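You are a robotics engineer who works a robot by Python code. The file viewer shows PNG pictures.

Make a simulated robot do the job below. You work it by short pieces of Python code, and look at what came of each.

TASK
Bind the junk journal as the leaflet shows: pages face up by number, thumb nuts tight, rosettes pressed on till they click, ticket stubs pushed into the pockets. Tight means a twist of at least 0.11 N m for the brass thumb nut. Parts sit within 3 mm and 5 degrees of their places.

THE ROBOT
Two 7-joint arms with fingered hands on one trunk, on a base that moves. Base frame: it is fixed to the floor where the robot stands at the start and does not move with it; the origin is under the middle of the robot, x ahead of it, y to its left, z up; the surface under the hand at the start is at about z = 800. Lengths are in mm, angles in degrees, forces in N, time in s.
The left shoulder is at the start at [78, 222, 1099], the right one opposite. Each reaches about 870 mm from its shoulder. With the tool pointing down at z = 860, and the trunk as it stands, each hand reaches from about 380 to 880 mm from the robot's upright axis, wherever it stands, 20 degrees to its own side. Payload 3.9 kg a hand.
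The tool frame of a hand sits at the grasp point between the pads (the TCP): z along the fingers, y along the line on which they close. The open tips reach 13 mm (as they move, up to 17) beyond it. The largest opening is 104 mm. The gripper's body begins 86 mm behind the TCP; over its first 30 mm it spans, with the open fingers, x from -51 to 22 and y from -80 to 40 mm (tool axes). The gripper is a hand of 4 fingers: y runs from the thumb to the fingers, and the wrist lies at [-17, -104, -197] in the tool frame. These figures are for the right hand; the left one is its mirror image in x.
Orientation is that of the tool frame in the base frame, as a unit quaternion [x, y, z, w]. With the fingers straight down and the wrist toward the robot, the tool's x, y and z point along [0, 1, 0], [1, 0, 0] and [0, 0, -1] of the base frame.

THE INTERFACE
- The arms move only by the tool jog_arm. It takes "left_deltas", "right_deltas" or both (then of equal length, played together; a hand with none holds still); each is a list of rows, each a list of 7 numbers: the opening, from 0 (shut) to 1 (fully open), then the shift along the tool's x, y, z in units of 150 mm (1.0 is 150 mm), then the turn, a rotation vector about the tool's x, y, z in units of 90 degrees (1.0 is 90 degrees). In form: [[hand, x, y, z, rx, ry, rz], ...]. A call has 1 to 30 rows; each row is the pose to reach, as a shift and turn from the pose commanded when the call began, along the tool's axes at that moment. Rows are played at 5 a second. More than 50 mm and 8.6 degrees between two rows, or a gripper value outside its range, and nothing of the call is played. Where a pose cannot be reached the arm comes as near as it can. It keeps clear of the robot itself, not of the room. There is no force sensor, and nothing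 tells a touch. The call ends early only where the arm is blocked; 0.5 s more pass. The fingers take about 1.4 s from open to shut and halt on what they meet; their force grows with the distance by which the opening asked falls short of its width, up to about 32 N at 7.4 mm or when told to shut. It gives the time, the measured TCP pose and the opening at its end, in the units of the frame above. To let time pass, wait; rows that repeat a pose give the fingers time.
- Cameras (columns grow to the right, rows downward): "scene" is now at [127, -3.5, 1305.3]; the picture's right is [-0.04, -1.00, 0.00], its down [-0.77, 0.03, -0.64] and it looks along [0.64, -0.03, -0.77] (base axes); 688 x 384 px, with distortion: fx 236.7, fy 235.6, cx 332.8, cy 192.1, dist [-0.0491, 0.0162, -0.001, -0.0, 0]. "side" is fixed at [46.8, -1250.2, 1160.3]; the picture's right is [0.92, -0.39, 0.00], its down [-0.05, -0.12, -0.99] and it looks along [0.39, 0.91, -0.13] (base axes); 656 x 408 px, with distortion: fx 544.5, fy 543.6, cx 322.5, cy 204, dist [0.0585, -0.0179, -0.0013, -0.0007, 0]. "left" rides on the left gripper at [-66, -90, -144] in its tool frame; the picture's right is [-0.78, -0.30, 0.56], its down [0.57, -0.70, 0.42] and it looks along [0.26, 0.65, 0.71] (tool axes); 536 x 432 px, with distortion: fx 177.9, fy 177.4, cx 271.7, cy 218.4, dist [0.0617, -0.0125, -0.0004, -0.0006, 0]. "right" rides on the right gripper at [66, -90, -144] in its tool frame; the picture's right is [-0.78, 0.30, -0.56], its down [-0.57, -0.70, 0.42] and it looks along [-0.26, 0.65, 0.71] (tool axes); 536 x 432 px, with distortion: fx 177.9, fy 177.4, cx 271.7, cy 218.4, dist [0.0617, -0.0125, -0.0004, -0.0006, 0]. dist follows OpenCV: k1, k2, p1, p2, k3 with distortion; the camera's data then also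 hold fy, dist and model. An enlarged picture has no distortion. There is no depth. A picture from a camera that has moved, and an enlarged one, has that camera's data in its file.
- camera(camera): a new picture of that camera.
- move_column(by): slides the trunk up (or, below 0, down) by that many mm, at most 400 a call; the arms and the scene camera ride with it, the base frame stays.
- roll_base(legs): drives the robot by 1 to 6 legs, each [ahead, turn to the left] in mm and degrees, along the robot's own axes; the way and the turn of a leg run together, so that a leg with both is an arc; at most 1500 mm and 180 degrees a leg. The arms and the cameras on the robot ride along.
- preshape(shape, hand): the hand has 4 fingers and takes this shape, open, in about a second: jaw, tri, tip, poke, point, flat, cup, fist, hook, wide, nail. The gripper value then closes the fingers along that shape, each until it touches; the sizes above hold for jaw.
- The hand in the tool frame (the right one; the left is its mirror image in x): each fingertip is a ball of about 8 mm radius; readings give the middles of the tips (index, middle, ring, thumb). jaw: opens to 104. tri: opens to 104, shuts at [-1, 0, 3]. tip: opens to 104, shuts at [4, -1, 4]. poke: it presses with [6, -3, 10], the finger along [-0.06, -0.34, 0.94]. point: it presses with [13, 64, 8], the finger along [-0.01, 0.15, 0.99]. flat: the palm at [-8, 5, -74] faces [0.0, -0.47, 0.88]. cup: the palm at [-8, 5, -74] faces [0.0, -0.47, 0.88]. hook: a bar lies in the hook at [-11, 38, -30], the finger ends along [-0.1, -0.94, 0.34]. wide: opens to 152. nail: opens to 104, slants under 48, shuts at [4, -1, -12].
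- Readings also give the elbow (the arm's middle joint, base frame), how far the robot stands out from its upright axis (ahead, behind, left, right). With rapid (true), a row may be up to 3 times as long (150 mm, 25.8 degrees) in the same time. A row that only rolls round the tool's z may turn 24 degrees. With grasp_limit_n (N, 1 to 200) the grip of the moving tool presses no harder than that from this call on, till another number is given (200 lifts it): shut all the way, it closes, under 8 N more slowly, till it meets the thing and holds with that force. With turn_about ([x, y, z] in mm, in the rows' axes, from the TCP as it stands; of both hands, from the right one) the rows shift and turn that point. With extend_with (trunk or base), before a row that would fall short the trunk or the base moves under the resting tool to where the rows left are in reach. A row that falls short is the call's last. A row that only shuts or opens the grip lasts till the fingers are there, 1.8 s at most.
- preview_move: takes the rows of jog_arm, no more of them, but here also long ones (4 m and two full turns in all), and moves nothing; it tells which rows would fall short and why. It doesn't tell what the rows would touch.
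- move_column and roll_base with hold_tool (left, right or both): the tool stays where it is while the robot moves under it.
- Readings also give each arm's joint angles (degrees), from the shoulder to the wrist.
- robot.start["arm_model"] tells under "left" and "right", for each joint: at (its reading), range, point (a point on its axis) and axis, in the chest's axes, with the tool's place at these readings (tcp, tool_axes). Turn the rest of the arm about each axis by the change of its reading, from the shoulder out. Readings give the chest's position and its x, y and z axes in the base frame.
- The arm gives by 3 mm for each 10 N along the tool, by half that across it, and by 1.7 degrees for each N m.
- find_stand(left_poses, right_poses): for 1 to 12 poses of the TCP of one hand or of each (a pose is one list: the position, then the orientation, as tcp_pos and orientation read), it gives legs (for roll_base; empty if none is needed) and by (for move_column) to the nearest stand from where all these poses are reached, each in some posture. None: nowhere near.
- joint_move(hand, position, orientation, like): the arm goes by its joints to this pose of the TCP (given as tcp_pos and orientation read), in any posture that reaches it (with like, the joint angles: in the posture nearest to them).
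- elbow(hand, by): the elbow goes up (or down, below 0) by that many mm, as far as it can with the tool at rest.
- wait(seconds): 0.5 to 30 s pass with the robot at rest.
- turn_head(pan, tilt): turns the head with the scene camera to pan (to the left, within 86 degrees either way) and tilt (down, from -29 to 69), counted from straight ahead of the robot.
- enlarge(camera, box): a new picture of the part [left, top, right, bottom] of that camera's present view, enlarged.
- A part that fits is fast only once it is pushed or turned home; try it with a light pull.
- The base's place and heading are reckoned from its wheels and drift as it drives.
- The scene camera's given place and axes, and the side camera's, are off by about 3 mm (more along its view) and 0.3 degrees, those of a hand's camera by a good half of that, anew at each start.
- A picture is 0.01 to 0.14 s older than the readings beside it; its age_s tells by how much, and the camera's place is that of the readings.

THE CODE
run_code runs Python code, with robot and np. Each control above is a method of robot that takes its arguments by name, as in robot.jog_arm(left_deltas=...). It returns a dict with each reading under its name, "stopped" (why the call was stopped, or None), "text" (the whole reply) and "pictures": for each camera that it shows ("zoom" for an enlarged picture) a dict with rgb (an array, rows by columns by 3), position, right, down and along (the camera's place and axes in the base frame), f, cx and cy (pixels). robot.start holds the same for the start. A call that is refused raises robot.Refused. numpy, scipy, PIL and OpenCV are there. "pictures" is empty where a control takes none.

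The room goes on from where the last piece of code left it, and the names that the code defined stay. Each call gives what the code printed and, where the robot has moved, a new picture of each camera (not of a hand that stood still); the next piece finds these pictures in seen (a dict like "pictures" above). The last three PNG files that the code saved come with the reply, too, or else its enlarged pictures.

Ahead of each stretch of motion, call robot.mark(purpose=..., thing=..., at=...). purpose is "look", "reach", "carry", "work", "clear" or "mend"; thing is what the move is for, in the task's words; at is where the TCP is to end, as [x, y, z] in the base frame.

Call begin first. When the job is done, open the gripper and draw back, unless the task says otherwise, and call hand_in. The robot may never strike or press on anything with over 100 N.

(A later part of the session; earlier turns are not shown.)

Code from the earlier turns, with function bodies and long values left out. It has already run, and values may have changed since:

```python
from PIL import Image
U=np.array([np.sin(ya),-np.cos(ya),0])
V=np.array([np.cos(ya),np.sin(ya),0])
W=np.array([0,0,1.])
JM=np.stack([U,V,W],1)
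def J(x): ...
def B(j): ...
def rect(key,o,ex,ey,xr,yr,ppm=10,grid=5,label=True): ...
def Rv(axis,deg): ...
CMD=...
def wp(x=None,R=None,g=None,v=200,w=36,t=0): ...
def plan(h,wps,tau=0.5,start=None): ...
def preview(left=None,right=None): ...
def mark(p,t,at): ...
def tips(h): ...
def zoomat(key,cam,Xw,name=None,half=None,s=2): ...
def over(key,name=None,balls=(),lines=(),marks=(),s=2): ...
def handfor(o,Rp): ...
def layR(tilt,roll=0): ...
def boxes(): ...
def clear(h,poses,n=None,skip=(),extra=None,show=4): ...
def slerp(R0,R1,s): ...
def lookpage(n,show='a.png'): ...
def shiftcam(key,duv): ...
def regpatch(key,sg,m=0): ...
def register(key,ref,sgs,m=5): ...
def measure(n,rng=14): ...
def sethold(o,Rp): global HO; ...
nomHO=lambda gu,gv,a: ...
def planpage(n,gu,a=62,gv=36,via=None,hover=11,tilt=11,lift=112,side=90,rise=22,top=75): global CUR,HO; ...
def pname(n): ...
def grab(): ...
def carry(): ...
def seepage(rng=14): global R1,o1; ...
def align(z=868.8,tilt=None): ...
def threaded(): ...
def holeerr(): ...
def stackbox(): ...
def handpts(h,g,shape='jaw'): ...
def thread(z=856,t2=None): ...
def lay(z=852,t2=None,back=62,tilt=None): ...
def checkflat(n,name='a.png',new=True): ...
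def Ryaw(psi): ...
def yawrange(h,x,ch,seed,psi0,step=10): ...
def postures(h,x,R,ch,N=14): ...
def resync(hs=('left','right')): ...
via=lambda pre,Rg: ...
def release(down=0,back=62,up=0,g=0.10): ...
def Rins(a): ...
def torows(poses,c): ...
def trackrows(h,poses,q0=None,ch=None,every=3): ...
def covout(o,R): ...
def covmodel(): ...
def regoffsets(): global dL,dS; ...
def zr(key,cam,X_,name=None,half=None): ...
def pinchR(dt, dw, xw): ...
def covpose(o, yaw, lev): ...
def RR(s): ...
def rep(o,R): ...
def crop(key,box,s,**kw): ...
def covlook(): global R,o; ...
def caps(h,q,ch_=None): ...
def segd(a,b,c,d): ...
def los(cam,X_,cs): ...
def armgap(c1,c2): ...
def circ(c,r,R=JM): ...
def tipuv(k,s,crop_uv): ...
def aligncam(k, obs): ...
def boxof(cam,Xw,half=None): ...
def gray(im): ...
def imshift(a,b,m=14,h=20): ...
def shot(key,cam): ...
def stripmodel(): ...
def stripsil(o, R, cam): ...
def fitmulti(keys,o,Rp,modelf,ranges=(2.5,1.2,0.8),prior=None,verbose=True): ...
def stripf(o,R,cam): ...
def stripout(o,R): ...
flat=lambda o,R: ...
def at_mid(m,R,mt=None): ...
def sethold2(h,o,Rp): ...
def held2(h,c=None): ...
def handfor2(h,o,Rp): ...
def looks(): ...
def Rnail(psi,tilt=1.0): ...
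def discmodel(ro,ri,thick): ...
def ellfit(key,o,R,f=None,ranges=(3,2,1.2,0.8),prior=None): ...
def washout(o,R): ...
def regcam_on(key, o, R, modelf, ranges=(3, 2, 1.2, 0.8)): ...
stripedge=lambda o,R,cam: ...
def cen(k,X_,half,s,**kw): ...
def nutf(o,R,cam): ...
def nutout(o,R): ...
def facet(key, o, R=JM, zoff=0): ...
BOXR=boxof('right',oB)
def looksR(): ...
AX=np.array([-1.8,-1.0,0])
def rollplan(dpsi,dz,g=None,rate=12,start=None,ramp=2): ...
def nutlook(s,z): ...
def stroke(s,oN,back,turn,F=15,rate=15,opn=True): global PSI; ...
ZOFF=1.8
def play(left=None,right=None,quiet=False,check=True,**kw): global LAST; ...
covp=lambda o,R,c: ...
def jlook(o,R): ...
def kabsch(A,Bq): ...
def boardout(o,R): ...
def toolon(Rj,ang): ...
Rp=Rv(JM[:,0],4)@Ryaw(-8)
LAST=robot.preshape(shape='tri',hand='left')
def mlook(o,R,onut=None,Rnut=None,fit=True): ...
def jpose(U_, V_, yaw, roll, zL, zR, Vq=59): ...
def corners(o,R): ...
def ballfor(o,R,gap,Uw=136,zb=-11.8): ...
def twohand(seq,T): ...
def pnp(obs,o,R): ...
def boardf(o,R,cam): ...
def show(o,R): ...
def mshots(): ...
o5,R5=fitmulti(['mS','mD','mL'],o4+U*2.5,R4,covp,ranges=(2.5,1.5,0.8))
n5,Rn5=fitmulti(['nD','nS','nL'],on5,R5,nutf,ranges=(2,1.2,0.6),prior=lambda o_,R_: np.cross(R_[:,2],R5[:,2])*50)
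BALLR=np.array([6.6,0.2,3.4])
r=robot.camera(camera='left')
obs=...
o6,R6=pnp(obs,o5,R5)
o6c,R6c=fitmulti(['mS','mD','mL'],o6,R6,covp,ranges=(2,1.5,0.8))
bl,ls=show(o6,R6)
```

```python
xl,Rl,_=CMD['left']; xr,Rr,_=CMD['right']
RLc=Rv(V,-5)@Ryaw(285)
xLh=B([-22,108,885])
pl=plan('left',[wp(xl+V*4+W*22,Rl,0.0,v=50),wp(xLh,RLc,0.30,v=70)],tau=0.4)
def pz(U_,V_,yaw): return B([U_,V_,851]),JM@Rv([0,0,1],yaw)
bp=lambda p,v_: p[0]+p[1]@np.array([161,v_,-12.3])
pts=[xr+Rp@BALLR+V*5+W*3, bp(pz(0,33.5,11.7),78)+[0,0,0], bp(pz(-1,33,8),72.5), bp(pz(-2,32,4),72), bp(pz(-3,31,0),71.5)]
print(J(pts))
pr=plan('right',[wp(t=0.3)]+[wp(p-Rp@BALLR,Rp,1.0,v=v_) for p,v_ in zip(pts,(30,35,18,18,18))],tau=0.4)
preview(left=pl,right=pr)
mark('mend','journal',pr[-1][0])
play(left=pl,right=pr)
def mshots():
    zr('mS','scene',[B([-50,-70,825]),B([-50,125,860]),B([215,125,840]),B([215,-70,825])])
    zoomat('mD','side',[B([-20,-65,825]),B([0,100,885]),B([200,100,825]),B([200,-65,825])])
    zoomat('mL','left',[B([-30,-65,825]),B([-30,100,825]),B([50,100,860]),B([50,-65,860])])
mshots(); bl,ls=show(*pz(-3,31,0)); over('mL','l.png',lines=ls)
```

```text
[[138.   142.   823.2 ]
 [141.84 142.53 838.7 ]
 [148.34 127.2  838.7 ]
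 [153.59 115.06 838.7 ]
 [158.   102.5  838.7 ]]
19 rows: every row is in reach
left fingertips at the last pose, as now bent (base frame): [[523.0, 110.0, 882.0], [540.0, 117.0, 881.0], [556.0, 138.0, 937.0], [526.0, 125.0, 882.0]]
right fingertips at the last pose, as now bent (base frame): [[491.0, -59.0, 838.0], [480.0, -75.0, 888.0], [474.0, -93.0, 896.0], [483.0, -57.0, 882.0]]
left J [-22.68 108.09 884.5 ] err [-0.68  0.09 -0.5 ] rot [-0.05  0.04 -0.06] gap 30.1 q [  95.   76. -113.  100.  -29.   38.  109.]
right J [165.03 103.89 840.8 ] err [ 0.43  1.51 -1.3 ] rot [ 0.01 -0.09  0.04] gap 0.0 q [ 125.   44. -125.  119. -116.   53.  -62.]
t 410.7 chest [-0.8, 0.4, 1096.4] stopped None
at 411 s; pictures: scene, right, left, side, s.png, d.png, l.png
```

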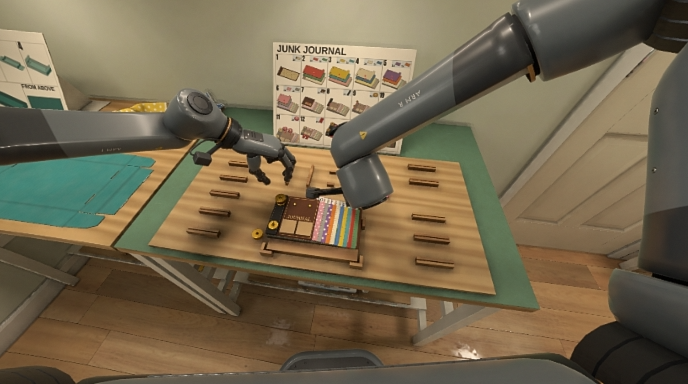

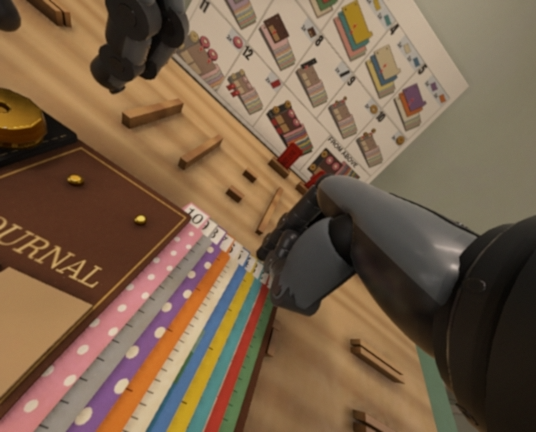

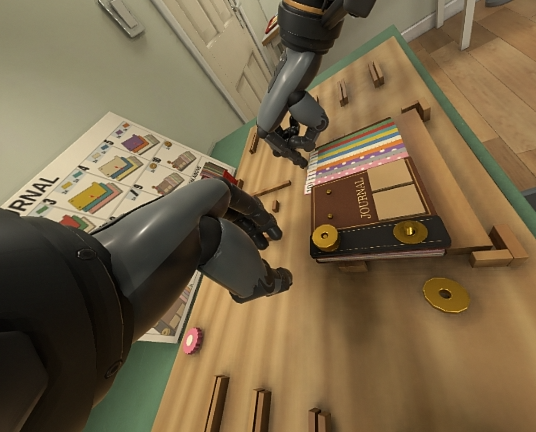

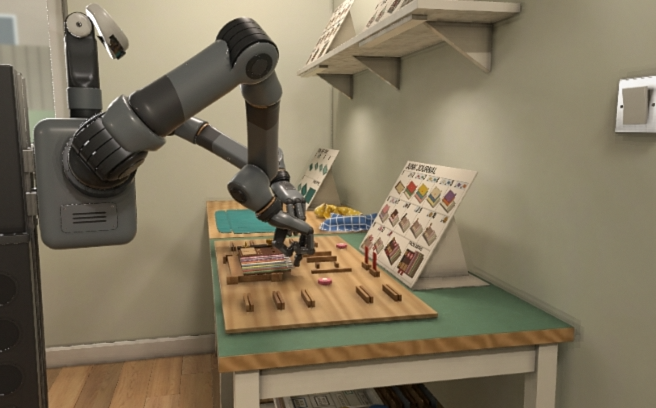

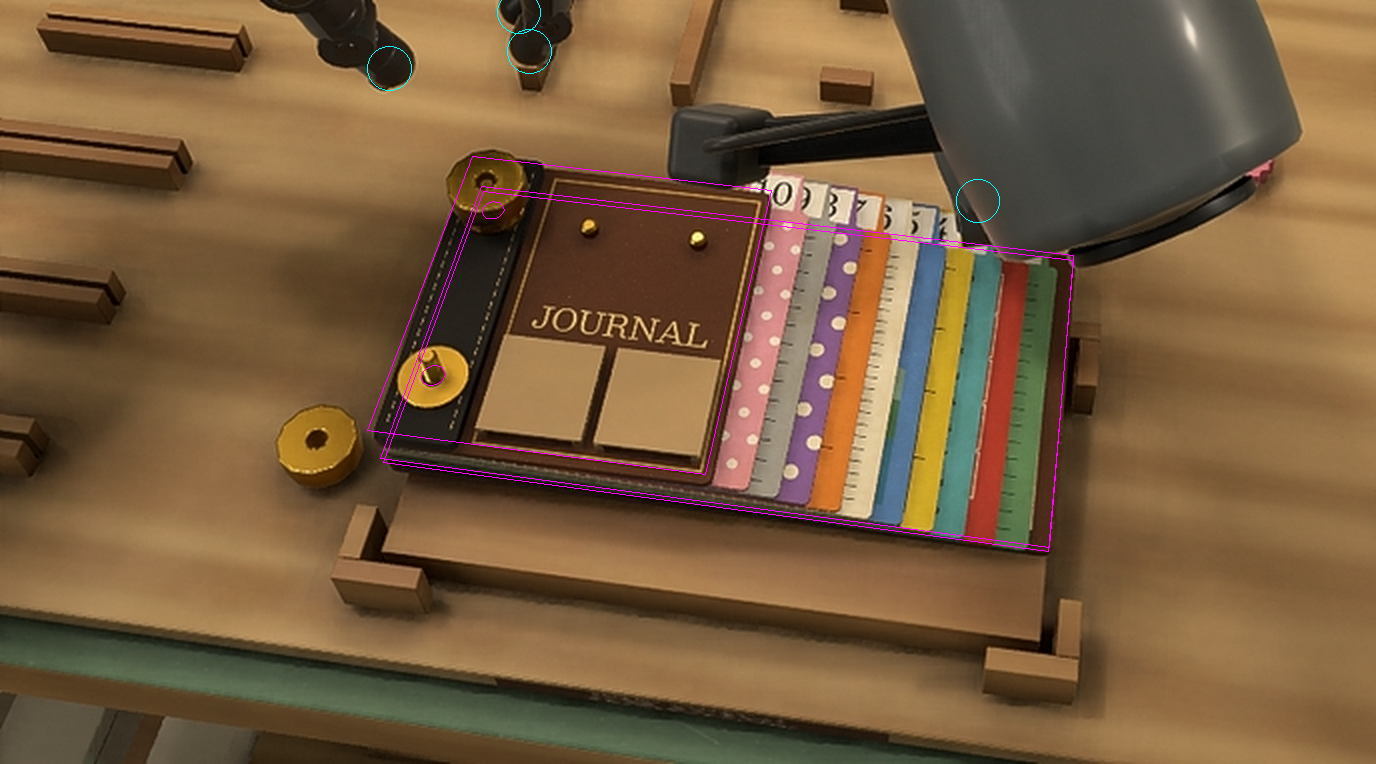

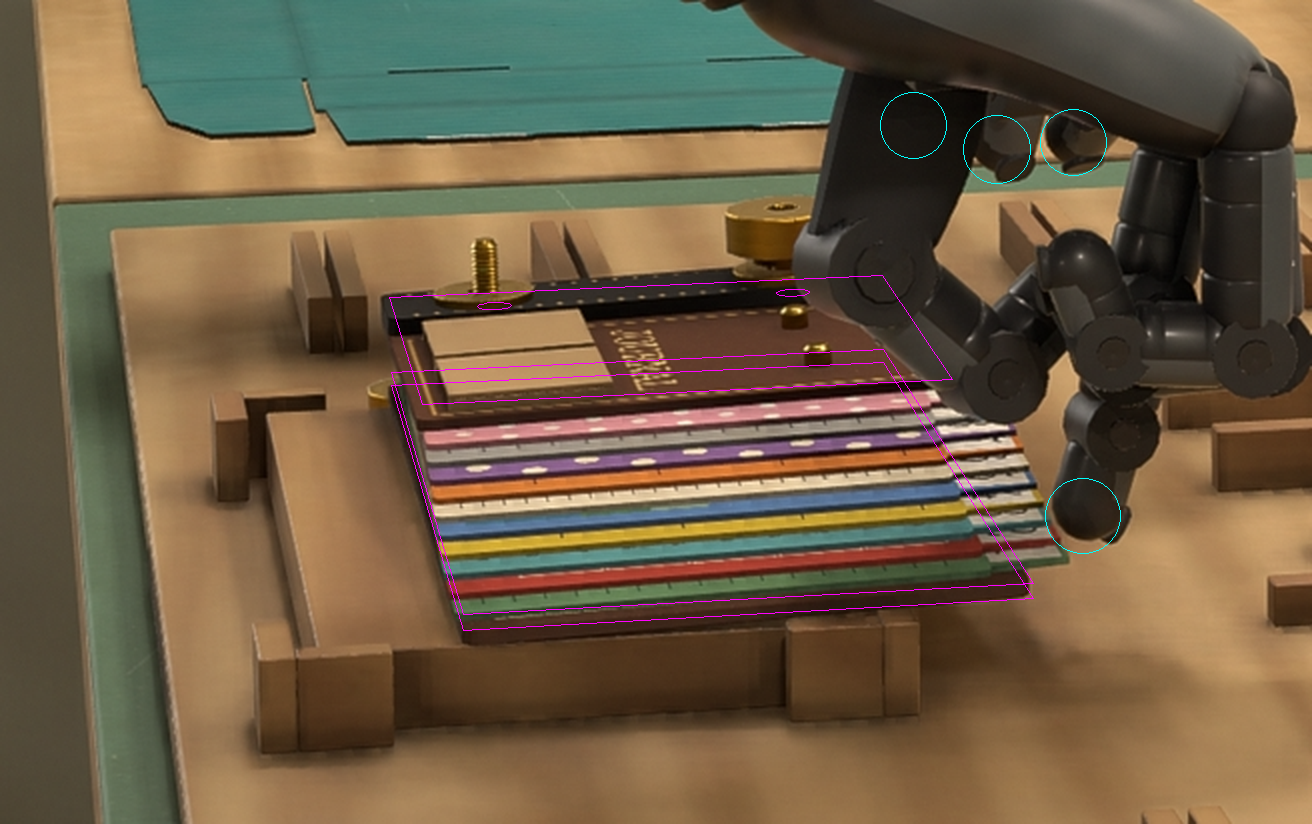

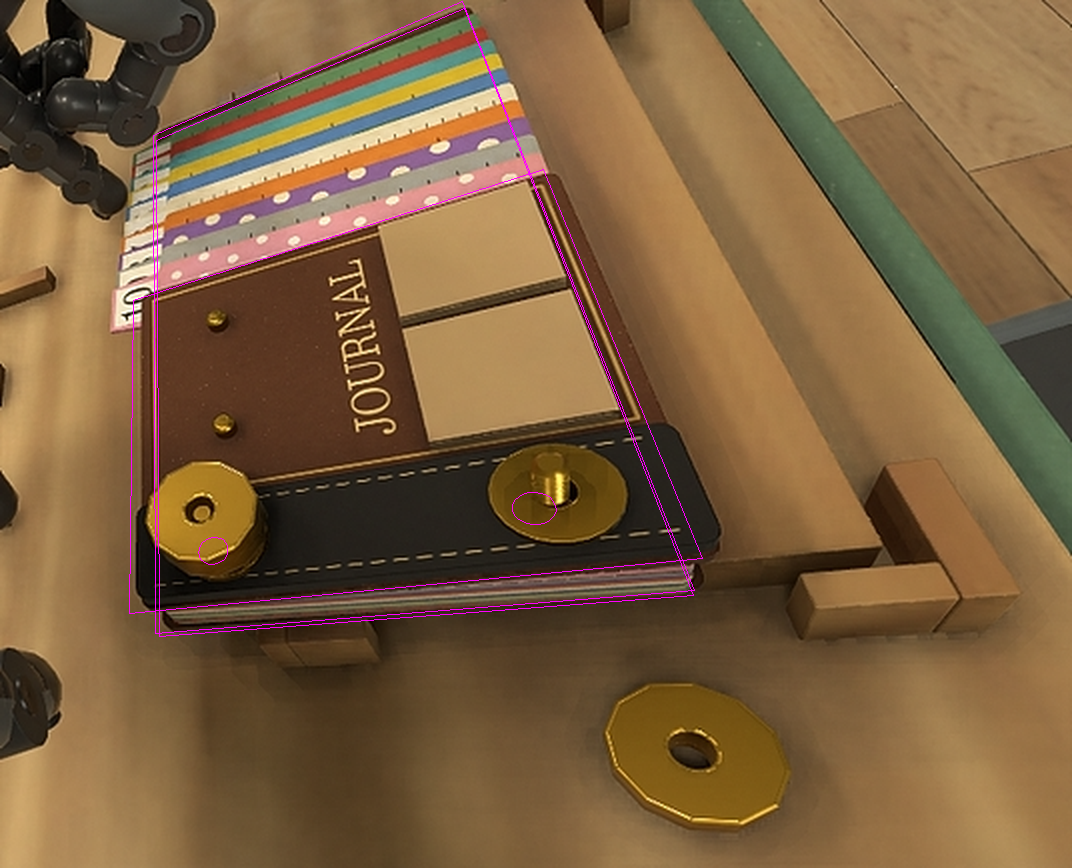

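```python
o7,R7=fitmulti(['mS','mD','mL'],B([-3,30,850]),JM@Rv([1,0,0],2),covp,ranges=(2.5,1.5,0.8)); rep(o7,R7); print(corners(o7,R7))
tp=np.array(LAST['left_fingertips']); rel=(tp@RLc.T)@JM; print(rel.round(1))
def cornerjig(U_,V_,z,gu,gv):   # TCP for thumb gu off the left face and index gv off the far face
    return B([U_-13.8-7.3-gu-rel[3,0], V_+55+7.3+gv-rel[0,1], z-rel[0,2]])
xa=cornerjig(-3,29.5,843.5,4,4); xb=cornerjig(0.5,29.5,843.5,0,1); xc=cornerjig(0.5,22,843.5,0,-0.5)
print(J(xa),J(xb),J(xc)); print(J(xa+tp@RLc.T))
xr=CMD['right'][0]
pl=plan('left',[wp(xa+W*22,RLc,0.30,v=60),wp(xa,RLc,0.30,v=45),wp(xb,RLc,0.30,t=0.8),wp(xc,RLc,0.30,t=0.9)],tau=0.3)
n=len(pl)
pr=plan('right',[wp(t=(n-6)*0.2),wp(xr-V*8+U*2,Rp,1.0,t=0.9)],tau=0.3); print(len(pl),len(pr))
preview(left=pl,right=pr)
```

```text
fit [('mS', 105, 0.09), ('mD', 79, 0.07), ('mL', 86, 0.12)]
o [ -1.77  28.92 850.07] rot [ 1.04 -0.03  0.27] holeN [ -1.61  -4.07 849.47] holeF [ -1.92  61.92 850.67]
[[-15.0, -25.8, 829.2], [195.0, -24.8, 829.3], [194.5, 85.2, 831.3], [-15.5, 84.2, 831.2]]
[[ 24.8   1.2  -1.9]
 [ 15.6  19.9  -2.9]
 [-23.   24.1  52.1]
 [-21.2 -11.   -4.7]]
[ -6.86  94.61 845.45] [  0.64  91.61 845.45] [  0.64  82.61 845.45]
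[[ 17.93  95.8  843.5 ]
 [  8.7  114.53 842.59]
 [-29.9  118.69 897.54]
 [-28.1   83.62 840.78]]
15 16
16 rows: every row is in reach
left fingertips at the last pose, as now bent (base frame): [[496.0, 76.0, 844.0], [516.0, 81.0, 843.0], [527.0, 120.0, 898.0], [493.0, 124.0, 841.0]]
right fingertips at the last pose, as now bent (base frame): [[481.0, -59.0, 839.0], [472.0, -76.0, 888.0], [466.0, -94.0, 896.0], [475.0, -58.0, 882.0]]
at 411 s; pictures: scene, side
```

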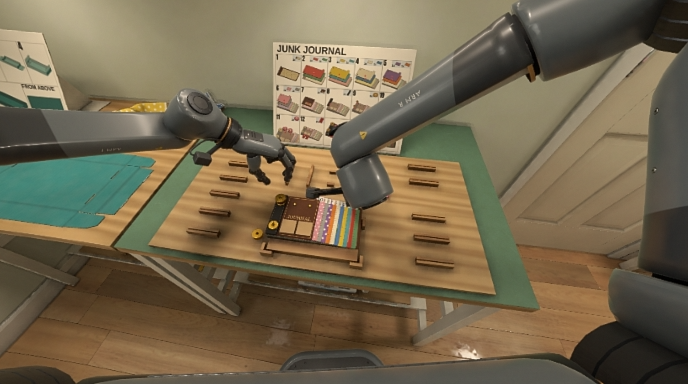

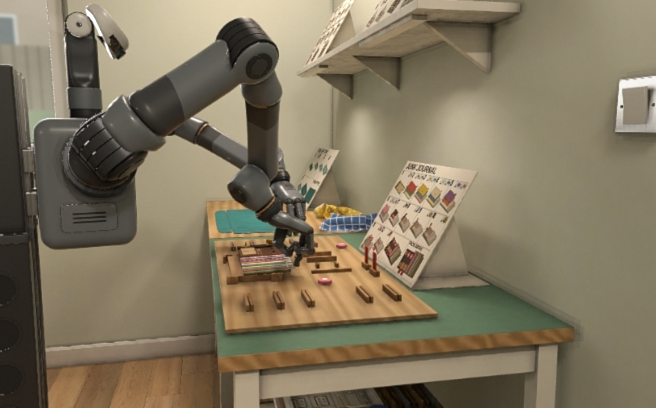

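```python
zr('eR','scene',[B([170,-65,831]),B([210,70,831])]); zr('eL','scene',[B([-25,-65,831]),B([10,70,831])])
a=rect('eR',B([0,0,831]),U,V,(170,215),(-70,70),ppm=6,grid=5)
b=rect('eL',B([0,0,831]),U,V,(-30,15),(-70,70),ppm=6,grid=5)
c=rect('mL',B([0,0,831]),U,V,(-30,15),(-70,70),ppm=6,grid=5)
Image.fromarray(np.hstack([b,c,a])).resize((1215,1260),Image.LANCZOS).save('e.png')
```

```text
at 411 s; pictures: e.png
```

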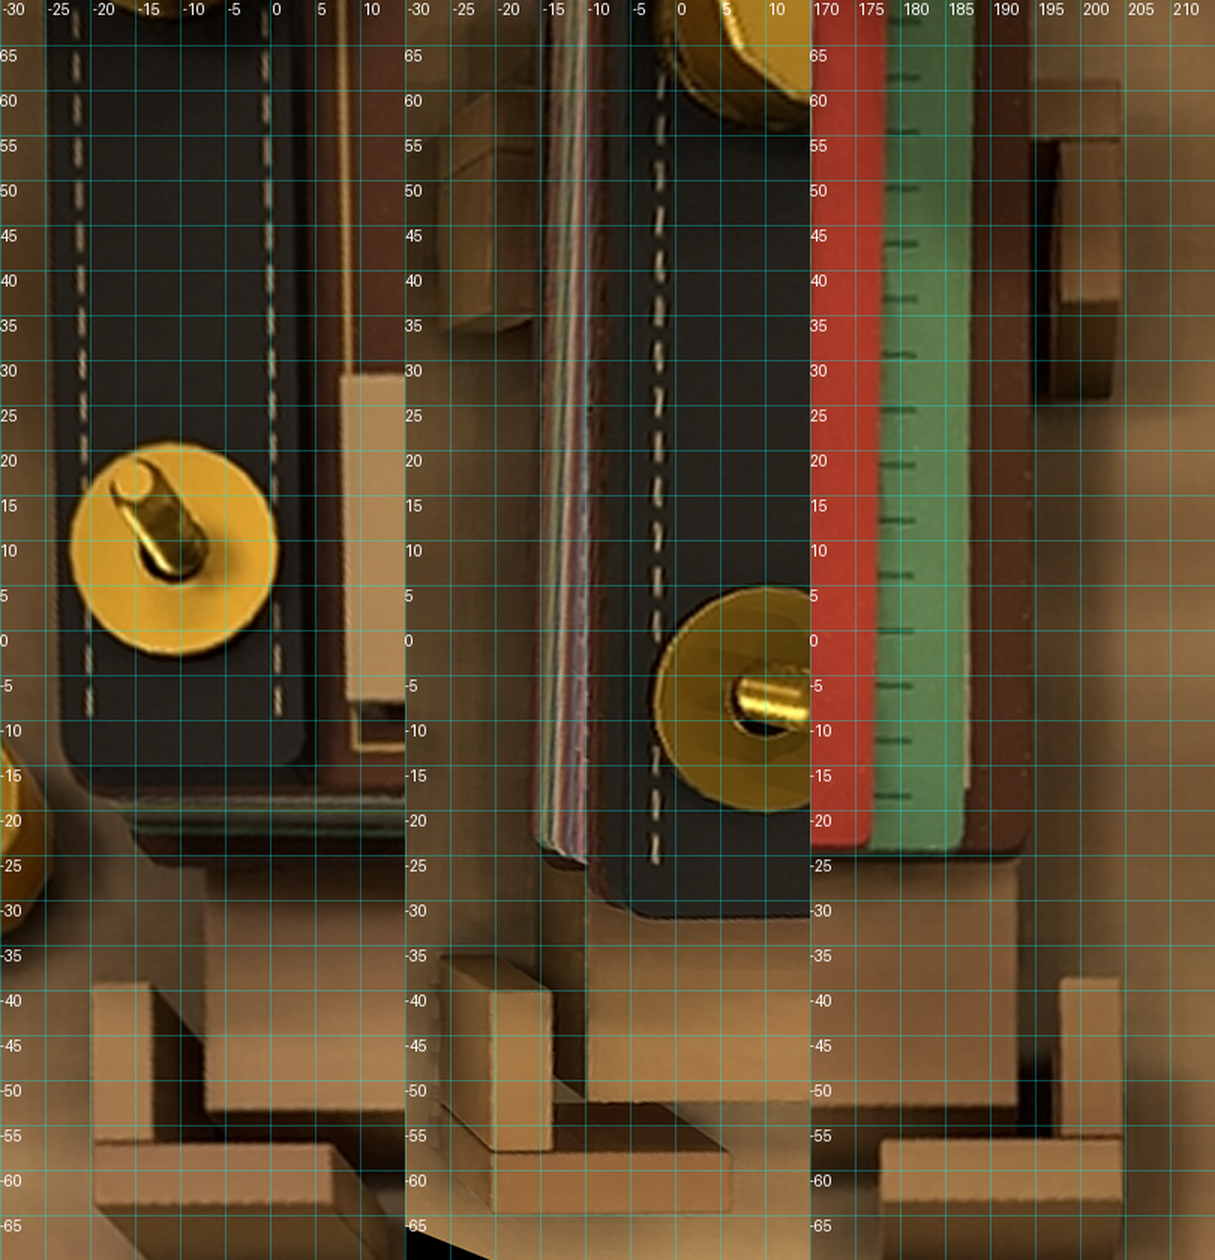

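```python
RLc=Rv(V,-5)@Ryaw(293); rel=(tp@RLc.T)@JM; print(rel.round(1))
xa=cornerjig(-3,29.5,844,4,4); xb=cornerjig(1.0,29.5,844,0,1); xc=cornerjig(1.0,20,844,0,-0.5)
pl=plan('left',[wp(xa+W*22,RLc,0.30,v=60),wp(xa,RLc,0.30,v=45),wp(xb,RLc,0.30,t=0.8),wp(xc,RLc,0.30,t=1.0)],tau=0.3)
n=len(pl)
pr=plan('right',[wp(t=(n-7)*0.2),wp(xr-V*10+U*2,Rp,1.0,t=1.0)],tau=0.3); print(len(pl),len(pr))
mark('mend','journal',xc)
play(left=pl,right=pr)
def edges():
    mshots(); zr('eR','scene',[B([170,-65,831]),B([210,70,831])]); zr('eL','scene',[B([-25,-65,831]),B([10,70,831])])
    a=rect('eR',B([0,0,831]),U,V,(170,215),(-70,70),ppm=6,grid=5)
    b=rect('eL',B([0,0,831]),U,V,(-30,15),(-70,70),ppm=6,grid=5)
    c=rect('mL',B([0,0,831]),U,V,(-30,15),(-70,70),ppm=6,grid=5)
    over('mL','l.png'); over('mD','d.png')
    Image.fromarray(np.hstack([b,c,a])).resize((1215,1260),Image.LANCZOS).save('e.png')
edges(); print(J(tips('left')),J(tips('right')[0]))
```

```text
[[ 24.4   4.6  -2. ]
 [ 12.6  21.9  -3.1]
 [-26.2  21.3  51.8]
 [-19.5 -13.9  -4.5]]
16 16
left J [ -1.53  76.19 846.4 ] err [-0.94 -1.01  0.42] rot [ 0.24 -0.11 -0.12] gap 30.4 q [  95.   77. -118.  110.  -35.   24.  118.]
right J [167.    93.58 843.5 ] err [0.4  1.19 1.4 ] rot [ 0.01 -0.09  0.04] gap 0.0 q [ 126.   44. -124.  121. -117.   54.  -61.]
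t 414.4 chest [-0.8, 0.4, 1096.4] stopped None
[[ 23.76  82.07 844.87]
 [ 11.17  98.03 843.41]
 [-27.79  97.32 898.25]
 [-22.31  61.77 841.37]] [160.1   95.71 839.73]
at 414 s; pictures: scene, right, left, side, l.png, d.png, e.png
```

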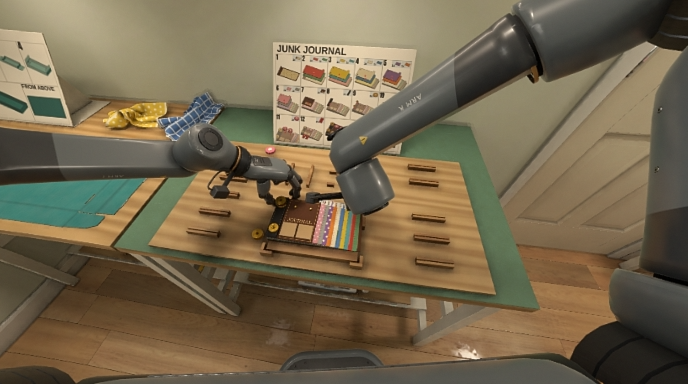

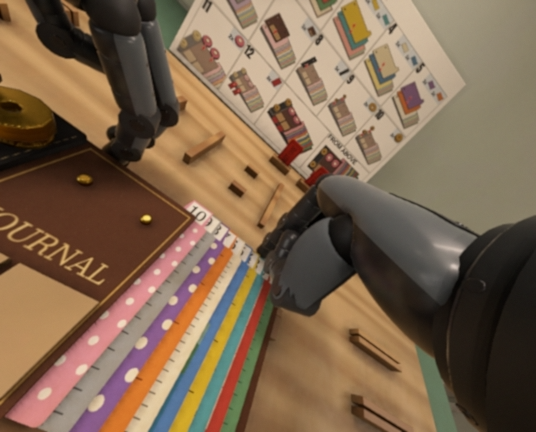

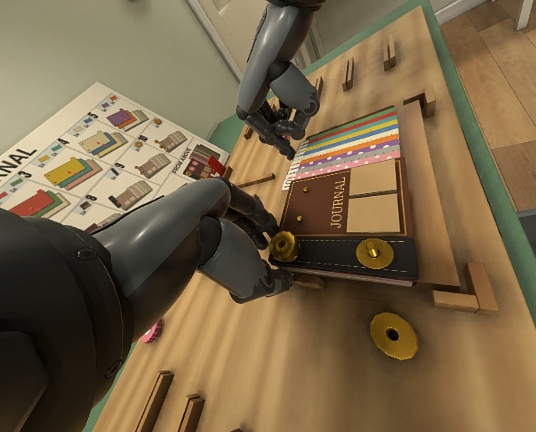

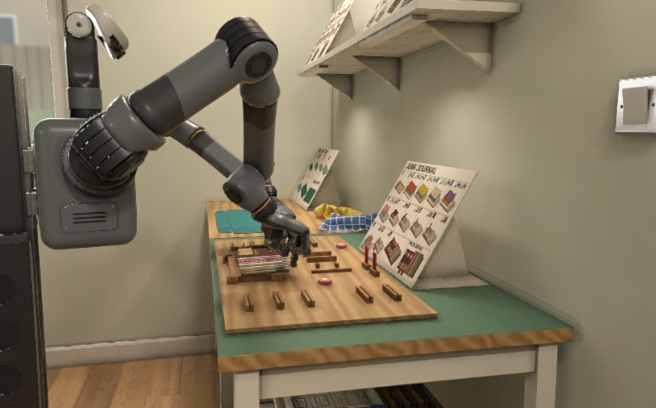

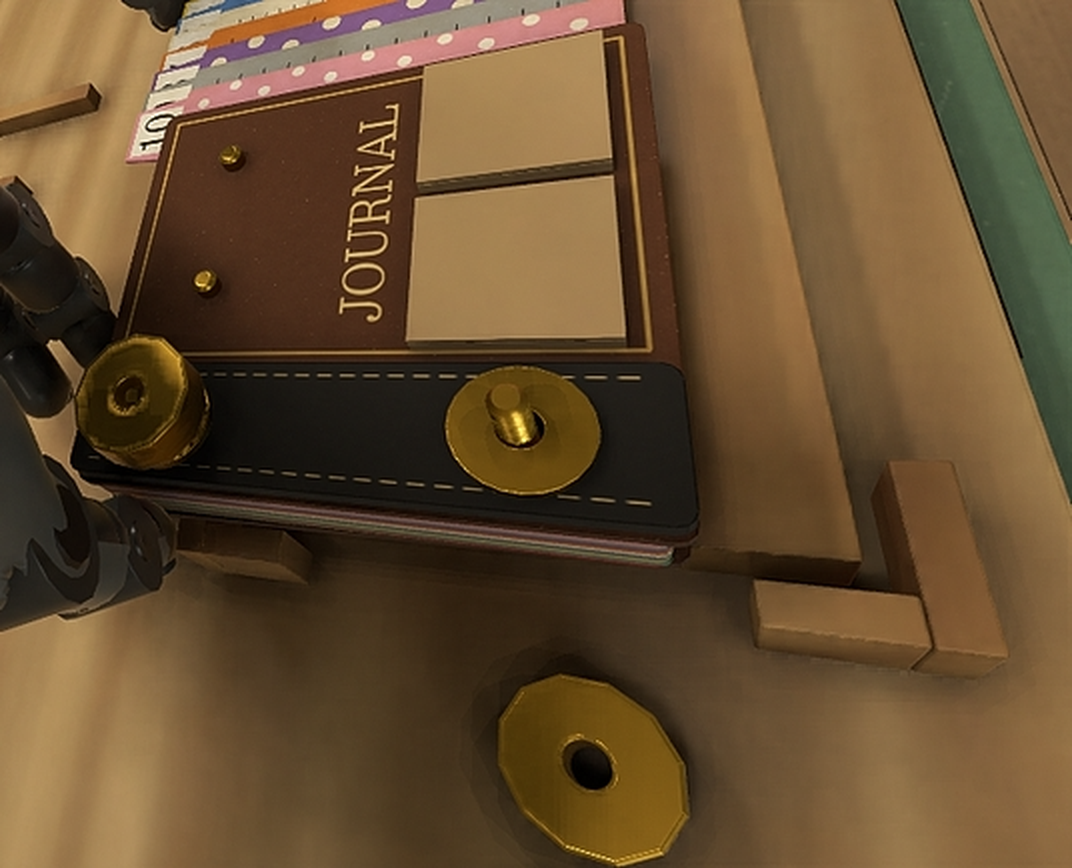

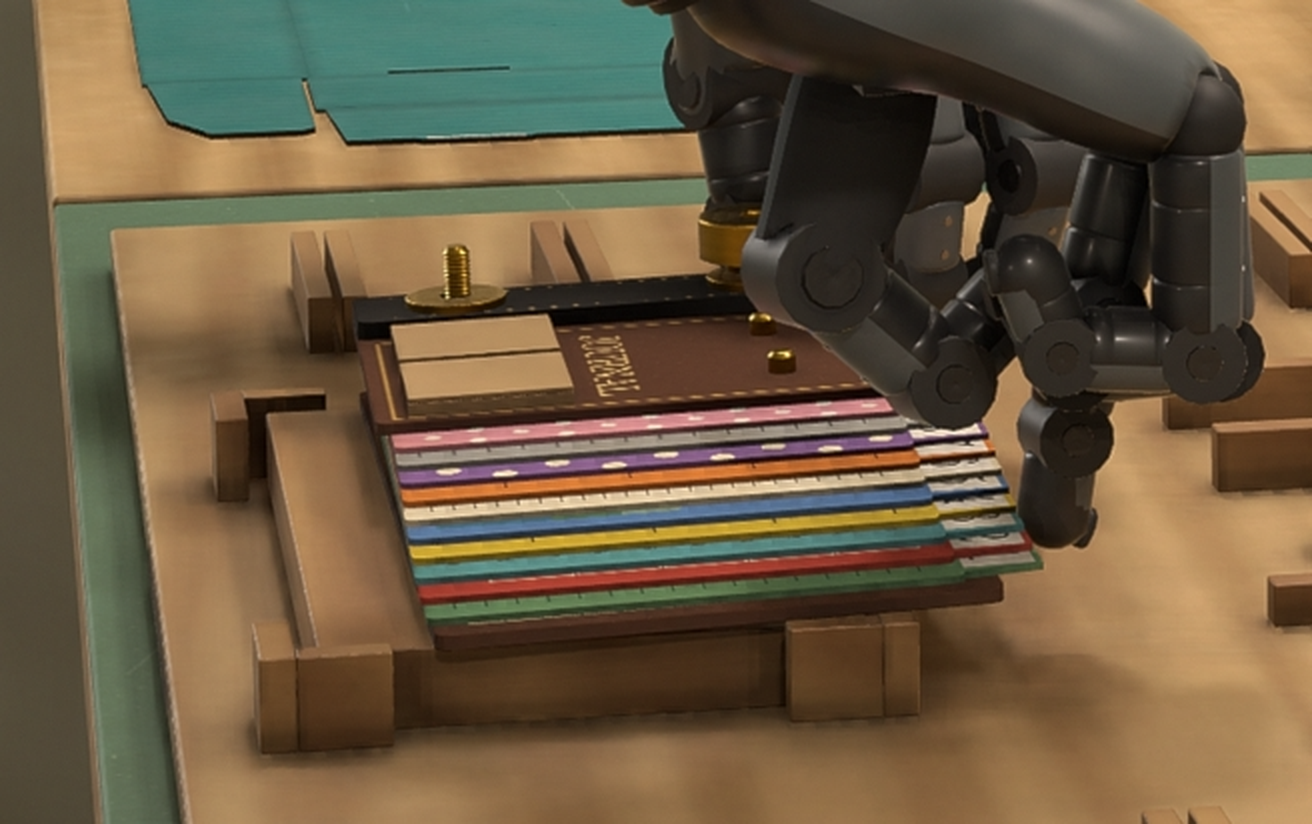

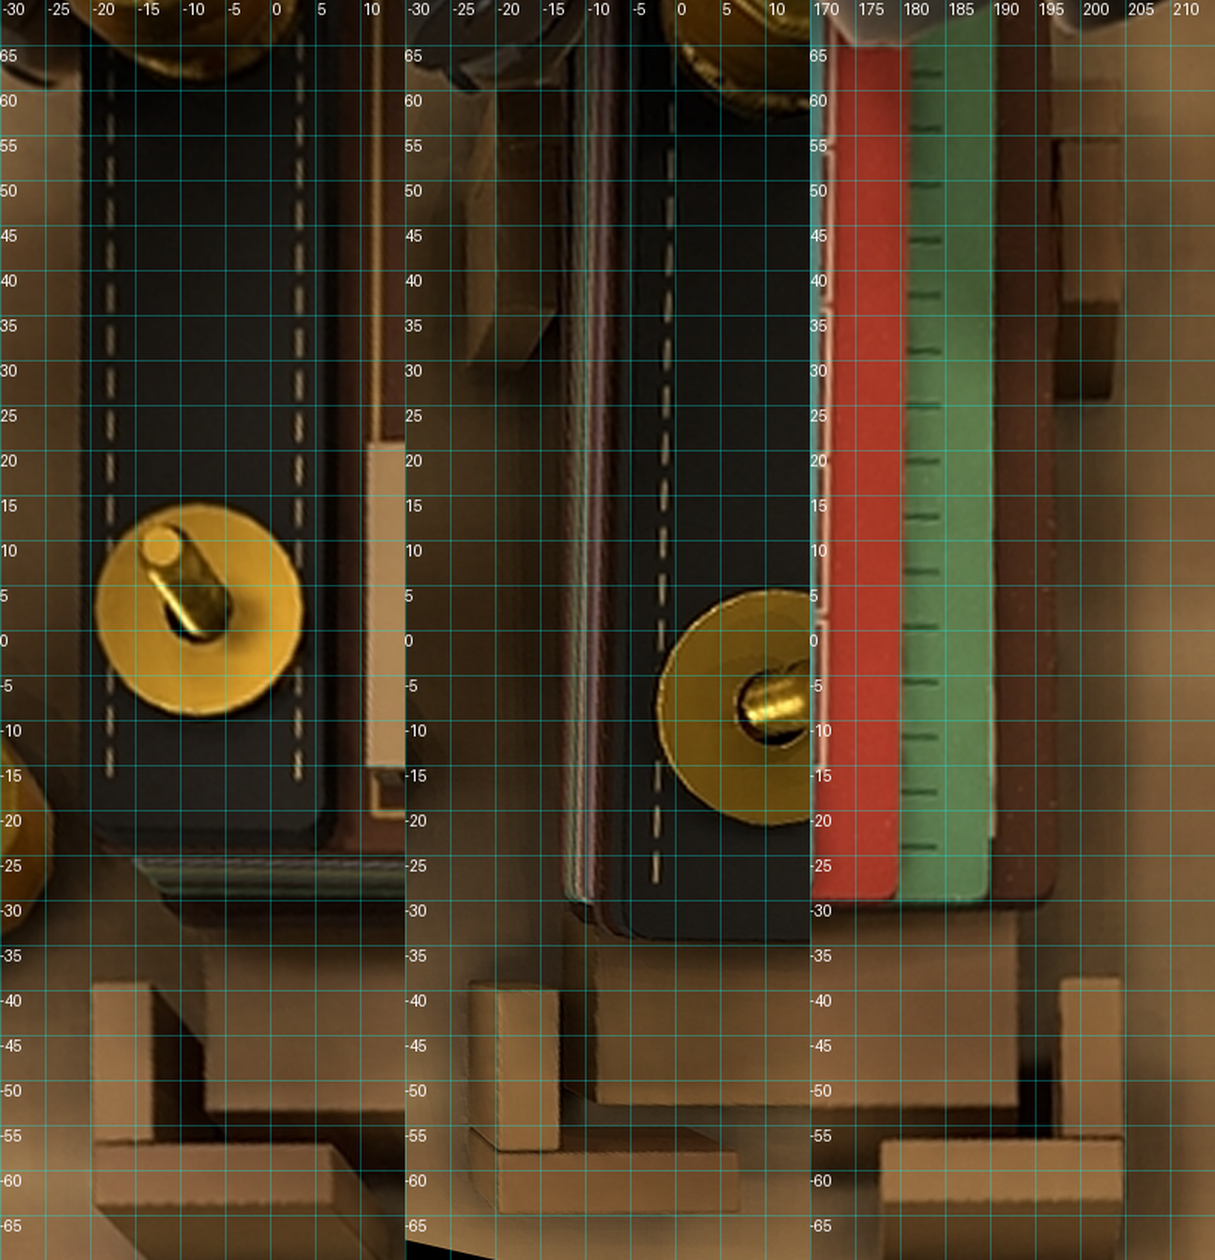

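```python
xl,Rl,_=CMD['left']; xr=CMD['right'][0]
R2_=Rv(V,-5)@Ryaw(286); xi=xl+Rl@tp[0]
pl=plan('left',[wp(xi-V*24.3-R2_@tp[0]-W*0.5,R2_,0.30,t=2.0)],tau=0.4)
pr=plan('right',[wp(xr-V*25.3-W*1.2,Rp,1.0,t=2.0)],tau=0.4)
mark('mend','journal',pl[-1][0])
play(left=pl,right=pr)
edges(); print(J(tips('left')),J(tips('right')[0]))
```

```text
left J [ -1.28  55.68 845.6 ] err [-0.31 -0.2   0.15] rot [-0.12 -0.    0.11] gap 30.4 q [  93.   80. -116.  112.  -34.   28.  112.]
right J [167.9   67.49 841.8 ] err [1.3 0.4 0.9] rot [ 0.01 -0.1   0.21] gap 0.0 q [ 126.   44. -123.  124. -118.   57.  -57.]
t 417.3 chest [-0.8, 0.4, 1096.4] stopped None
[[ 24.52  58.56 844.04]
 [ 13.89  75.89 842.67]
 [-24.79  79.5  897.6 ]
 [-23.62  43.81 840.55]] [160.55  68.6  838.96]
at 417 s; pictures: scene, right, left, side, l.png, d.png, e.png
```

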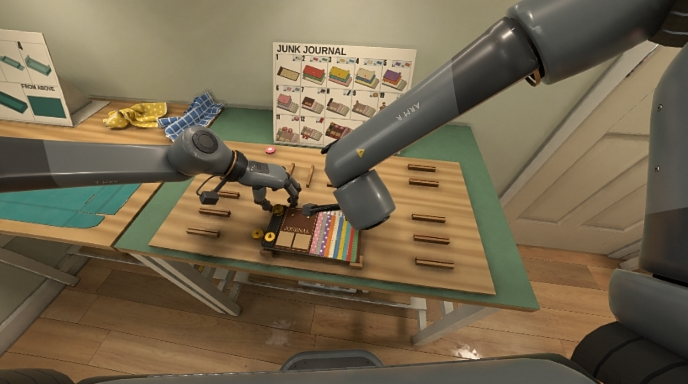

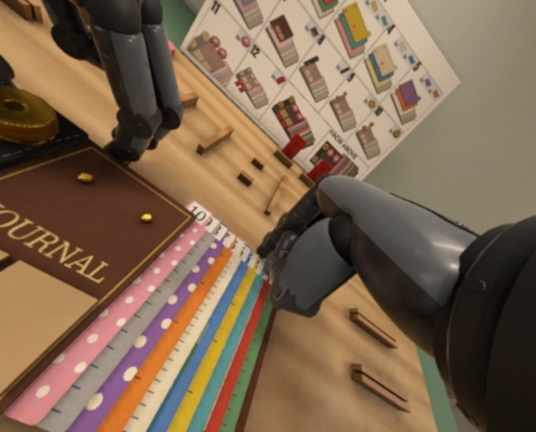

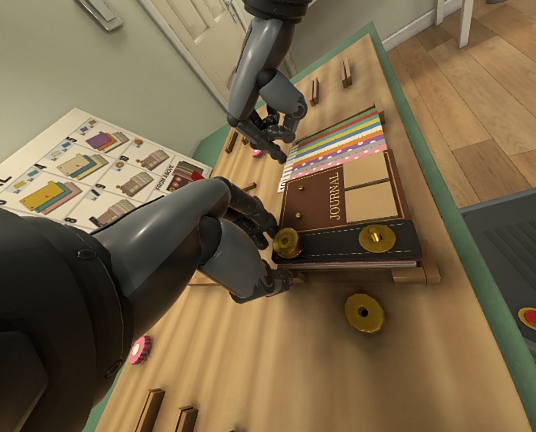

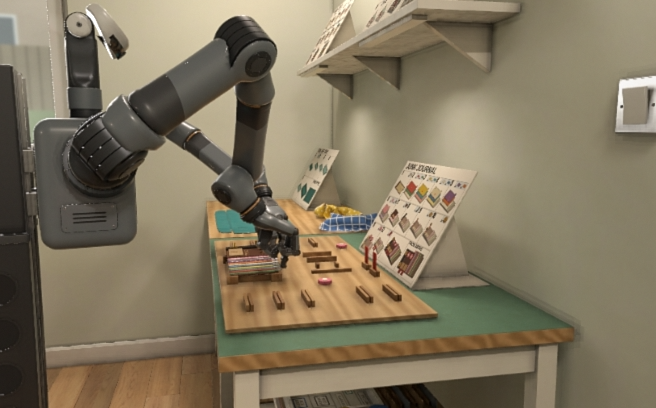

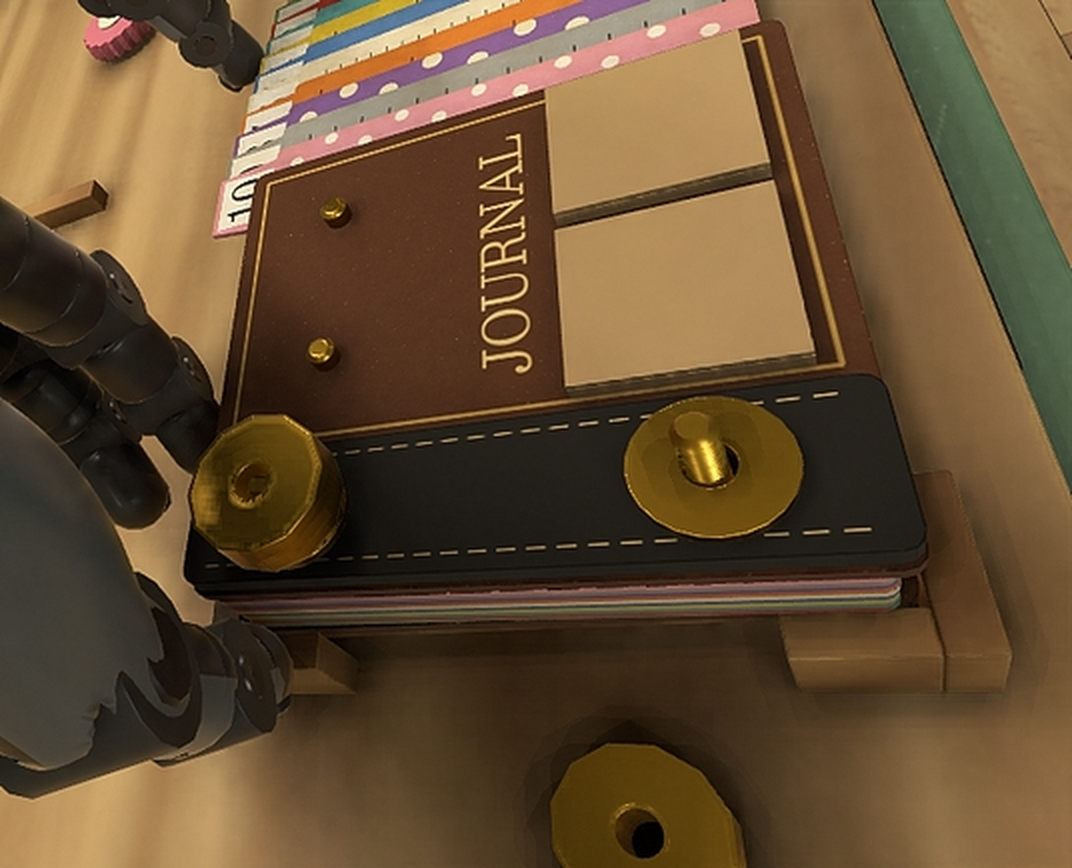

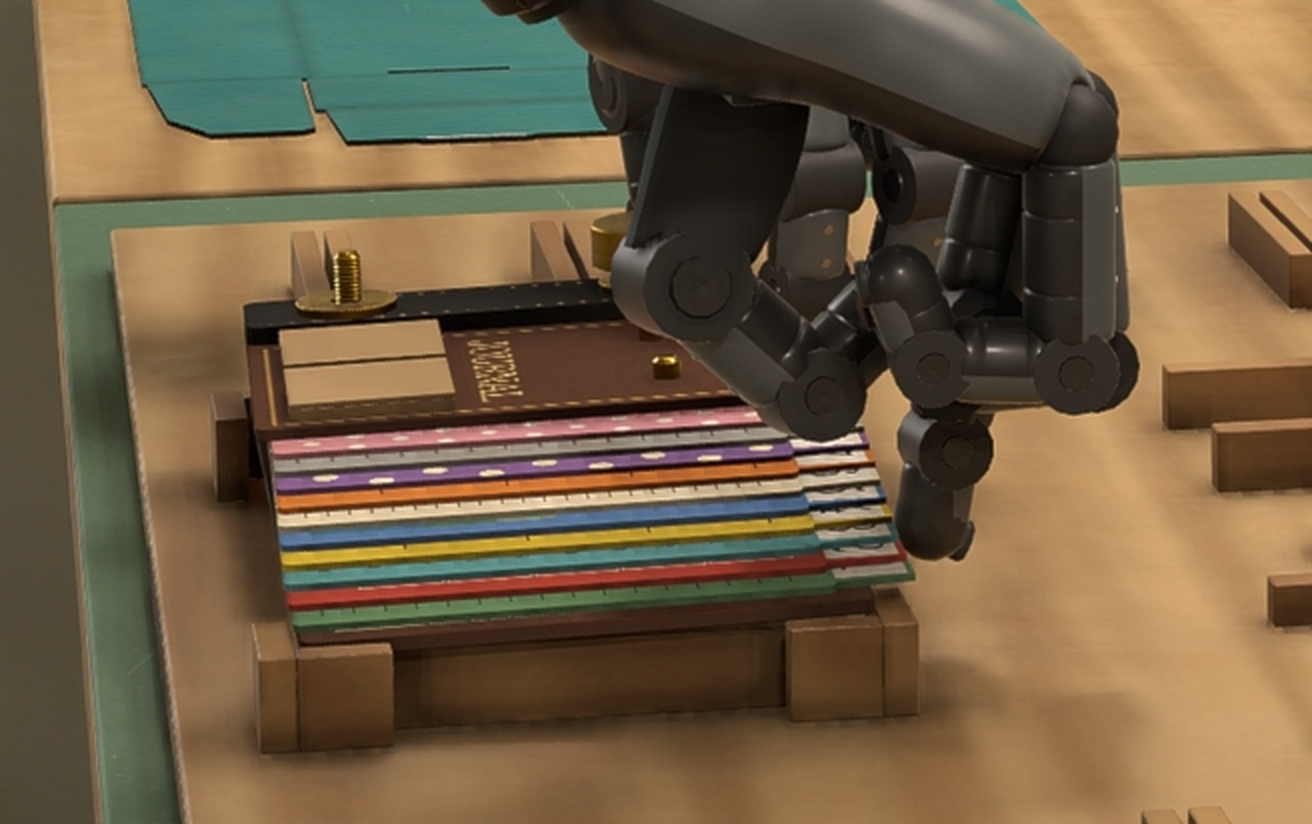

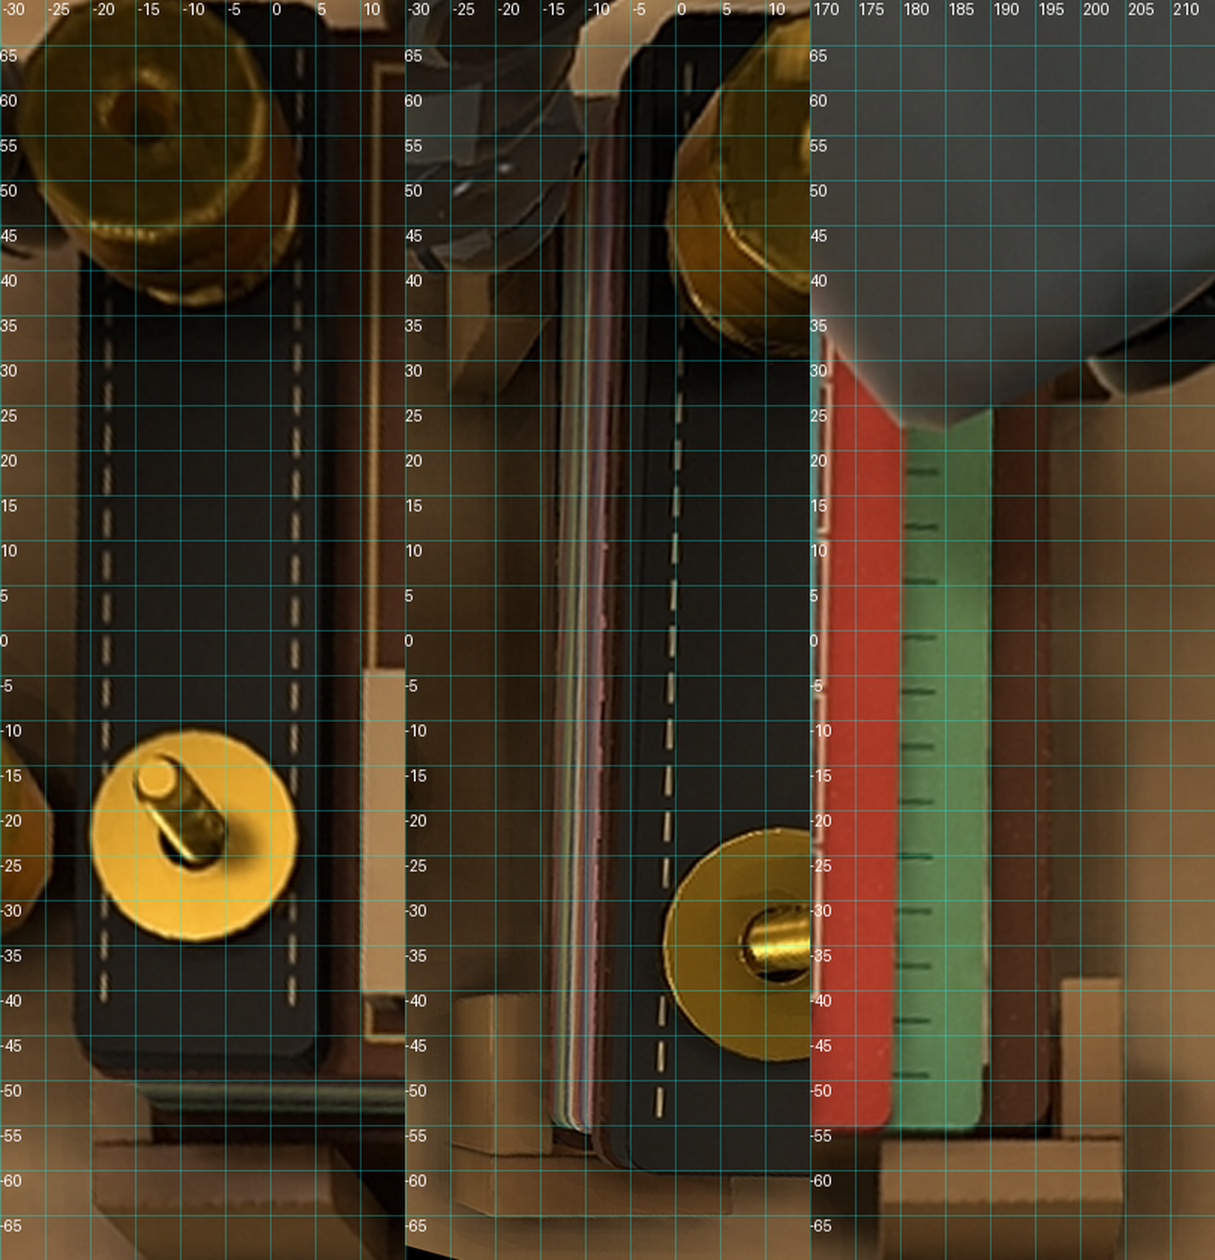

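```python
xl,Rl,_=CMD['left']; xr=CMD['right'][0]
pl=plan('left',[wp(xl+V*6-U*2-W*0.5,Rl,0.30,t=0.6)],tau=0.3)
pr=plan('right',[wp(xr+V*7-W*0.5,Rp,1.0,t=0.6)],tau=0.3)
mark('clear','journal',pl[-1][0])
play(left=pl,right=pr)
mshots(); o8,R8=fitmulti(['mS','mD','mL'],B([0,-1,848.5]),JM@Rv([1,0,0],0.5),covp,ranges=(2.5,1.5,0.8)); rep(o8,R8)
ls=boardout(B([0,0,847.9]),JM)
over('mD','d.png',lines=ls); over('mL','l.png'); print(ZOFF,AX,BOXR)
```

```text
left J [ -3.57  60.74 844.2 ] err [-0.6  -1.14 -0.75] rot [-0.12 -0.    0.11] gap 30.5 q [  92.   79. -115.  110.  -34.   28.  111.]
right J [165.48  74.86 840.9 ] err [-1.12  0.78  0.5 ] rot [-0.06 -0.18  0.04] gap 0.0 q [ 126.   44. -123.  123. -118.   56.  -58.]
t 418.6 chest [-0.8, 0.3, 1096.4] stopped None
 fit [('mS', 73, 0.14), ('mD', 45, 0.12), ('mL', 67, 0.07)]
o [ -0.26  -2.88 847.97] rot [ 1.53 -0.34  0.58] holeN [  0.08 -35.87 847.09] holeF [ -0.59  30.11 848.85]
1.8 [-1.8 -1.   0. ] [229. 219. 318. 291.]
at 419 s; pictures: scene, right, left, side, d.png, l.png
```

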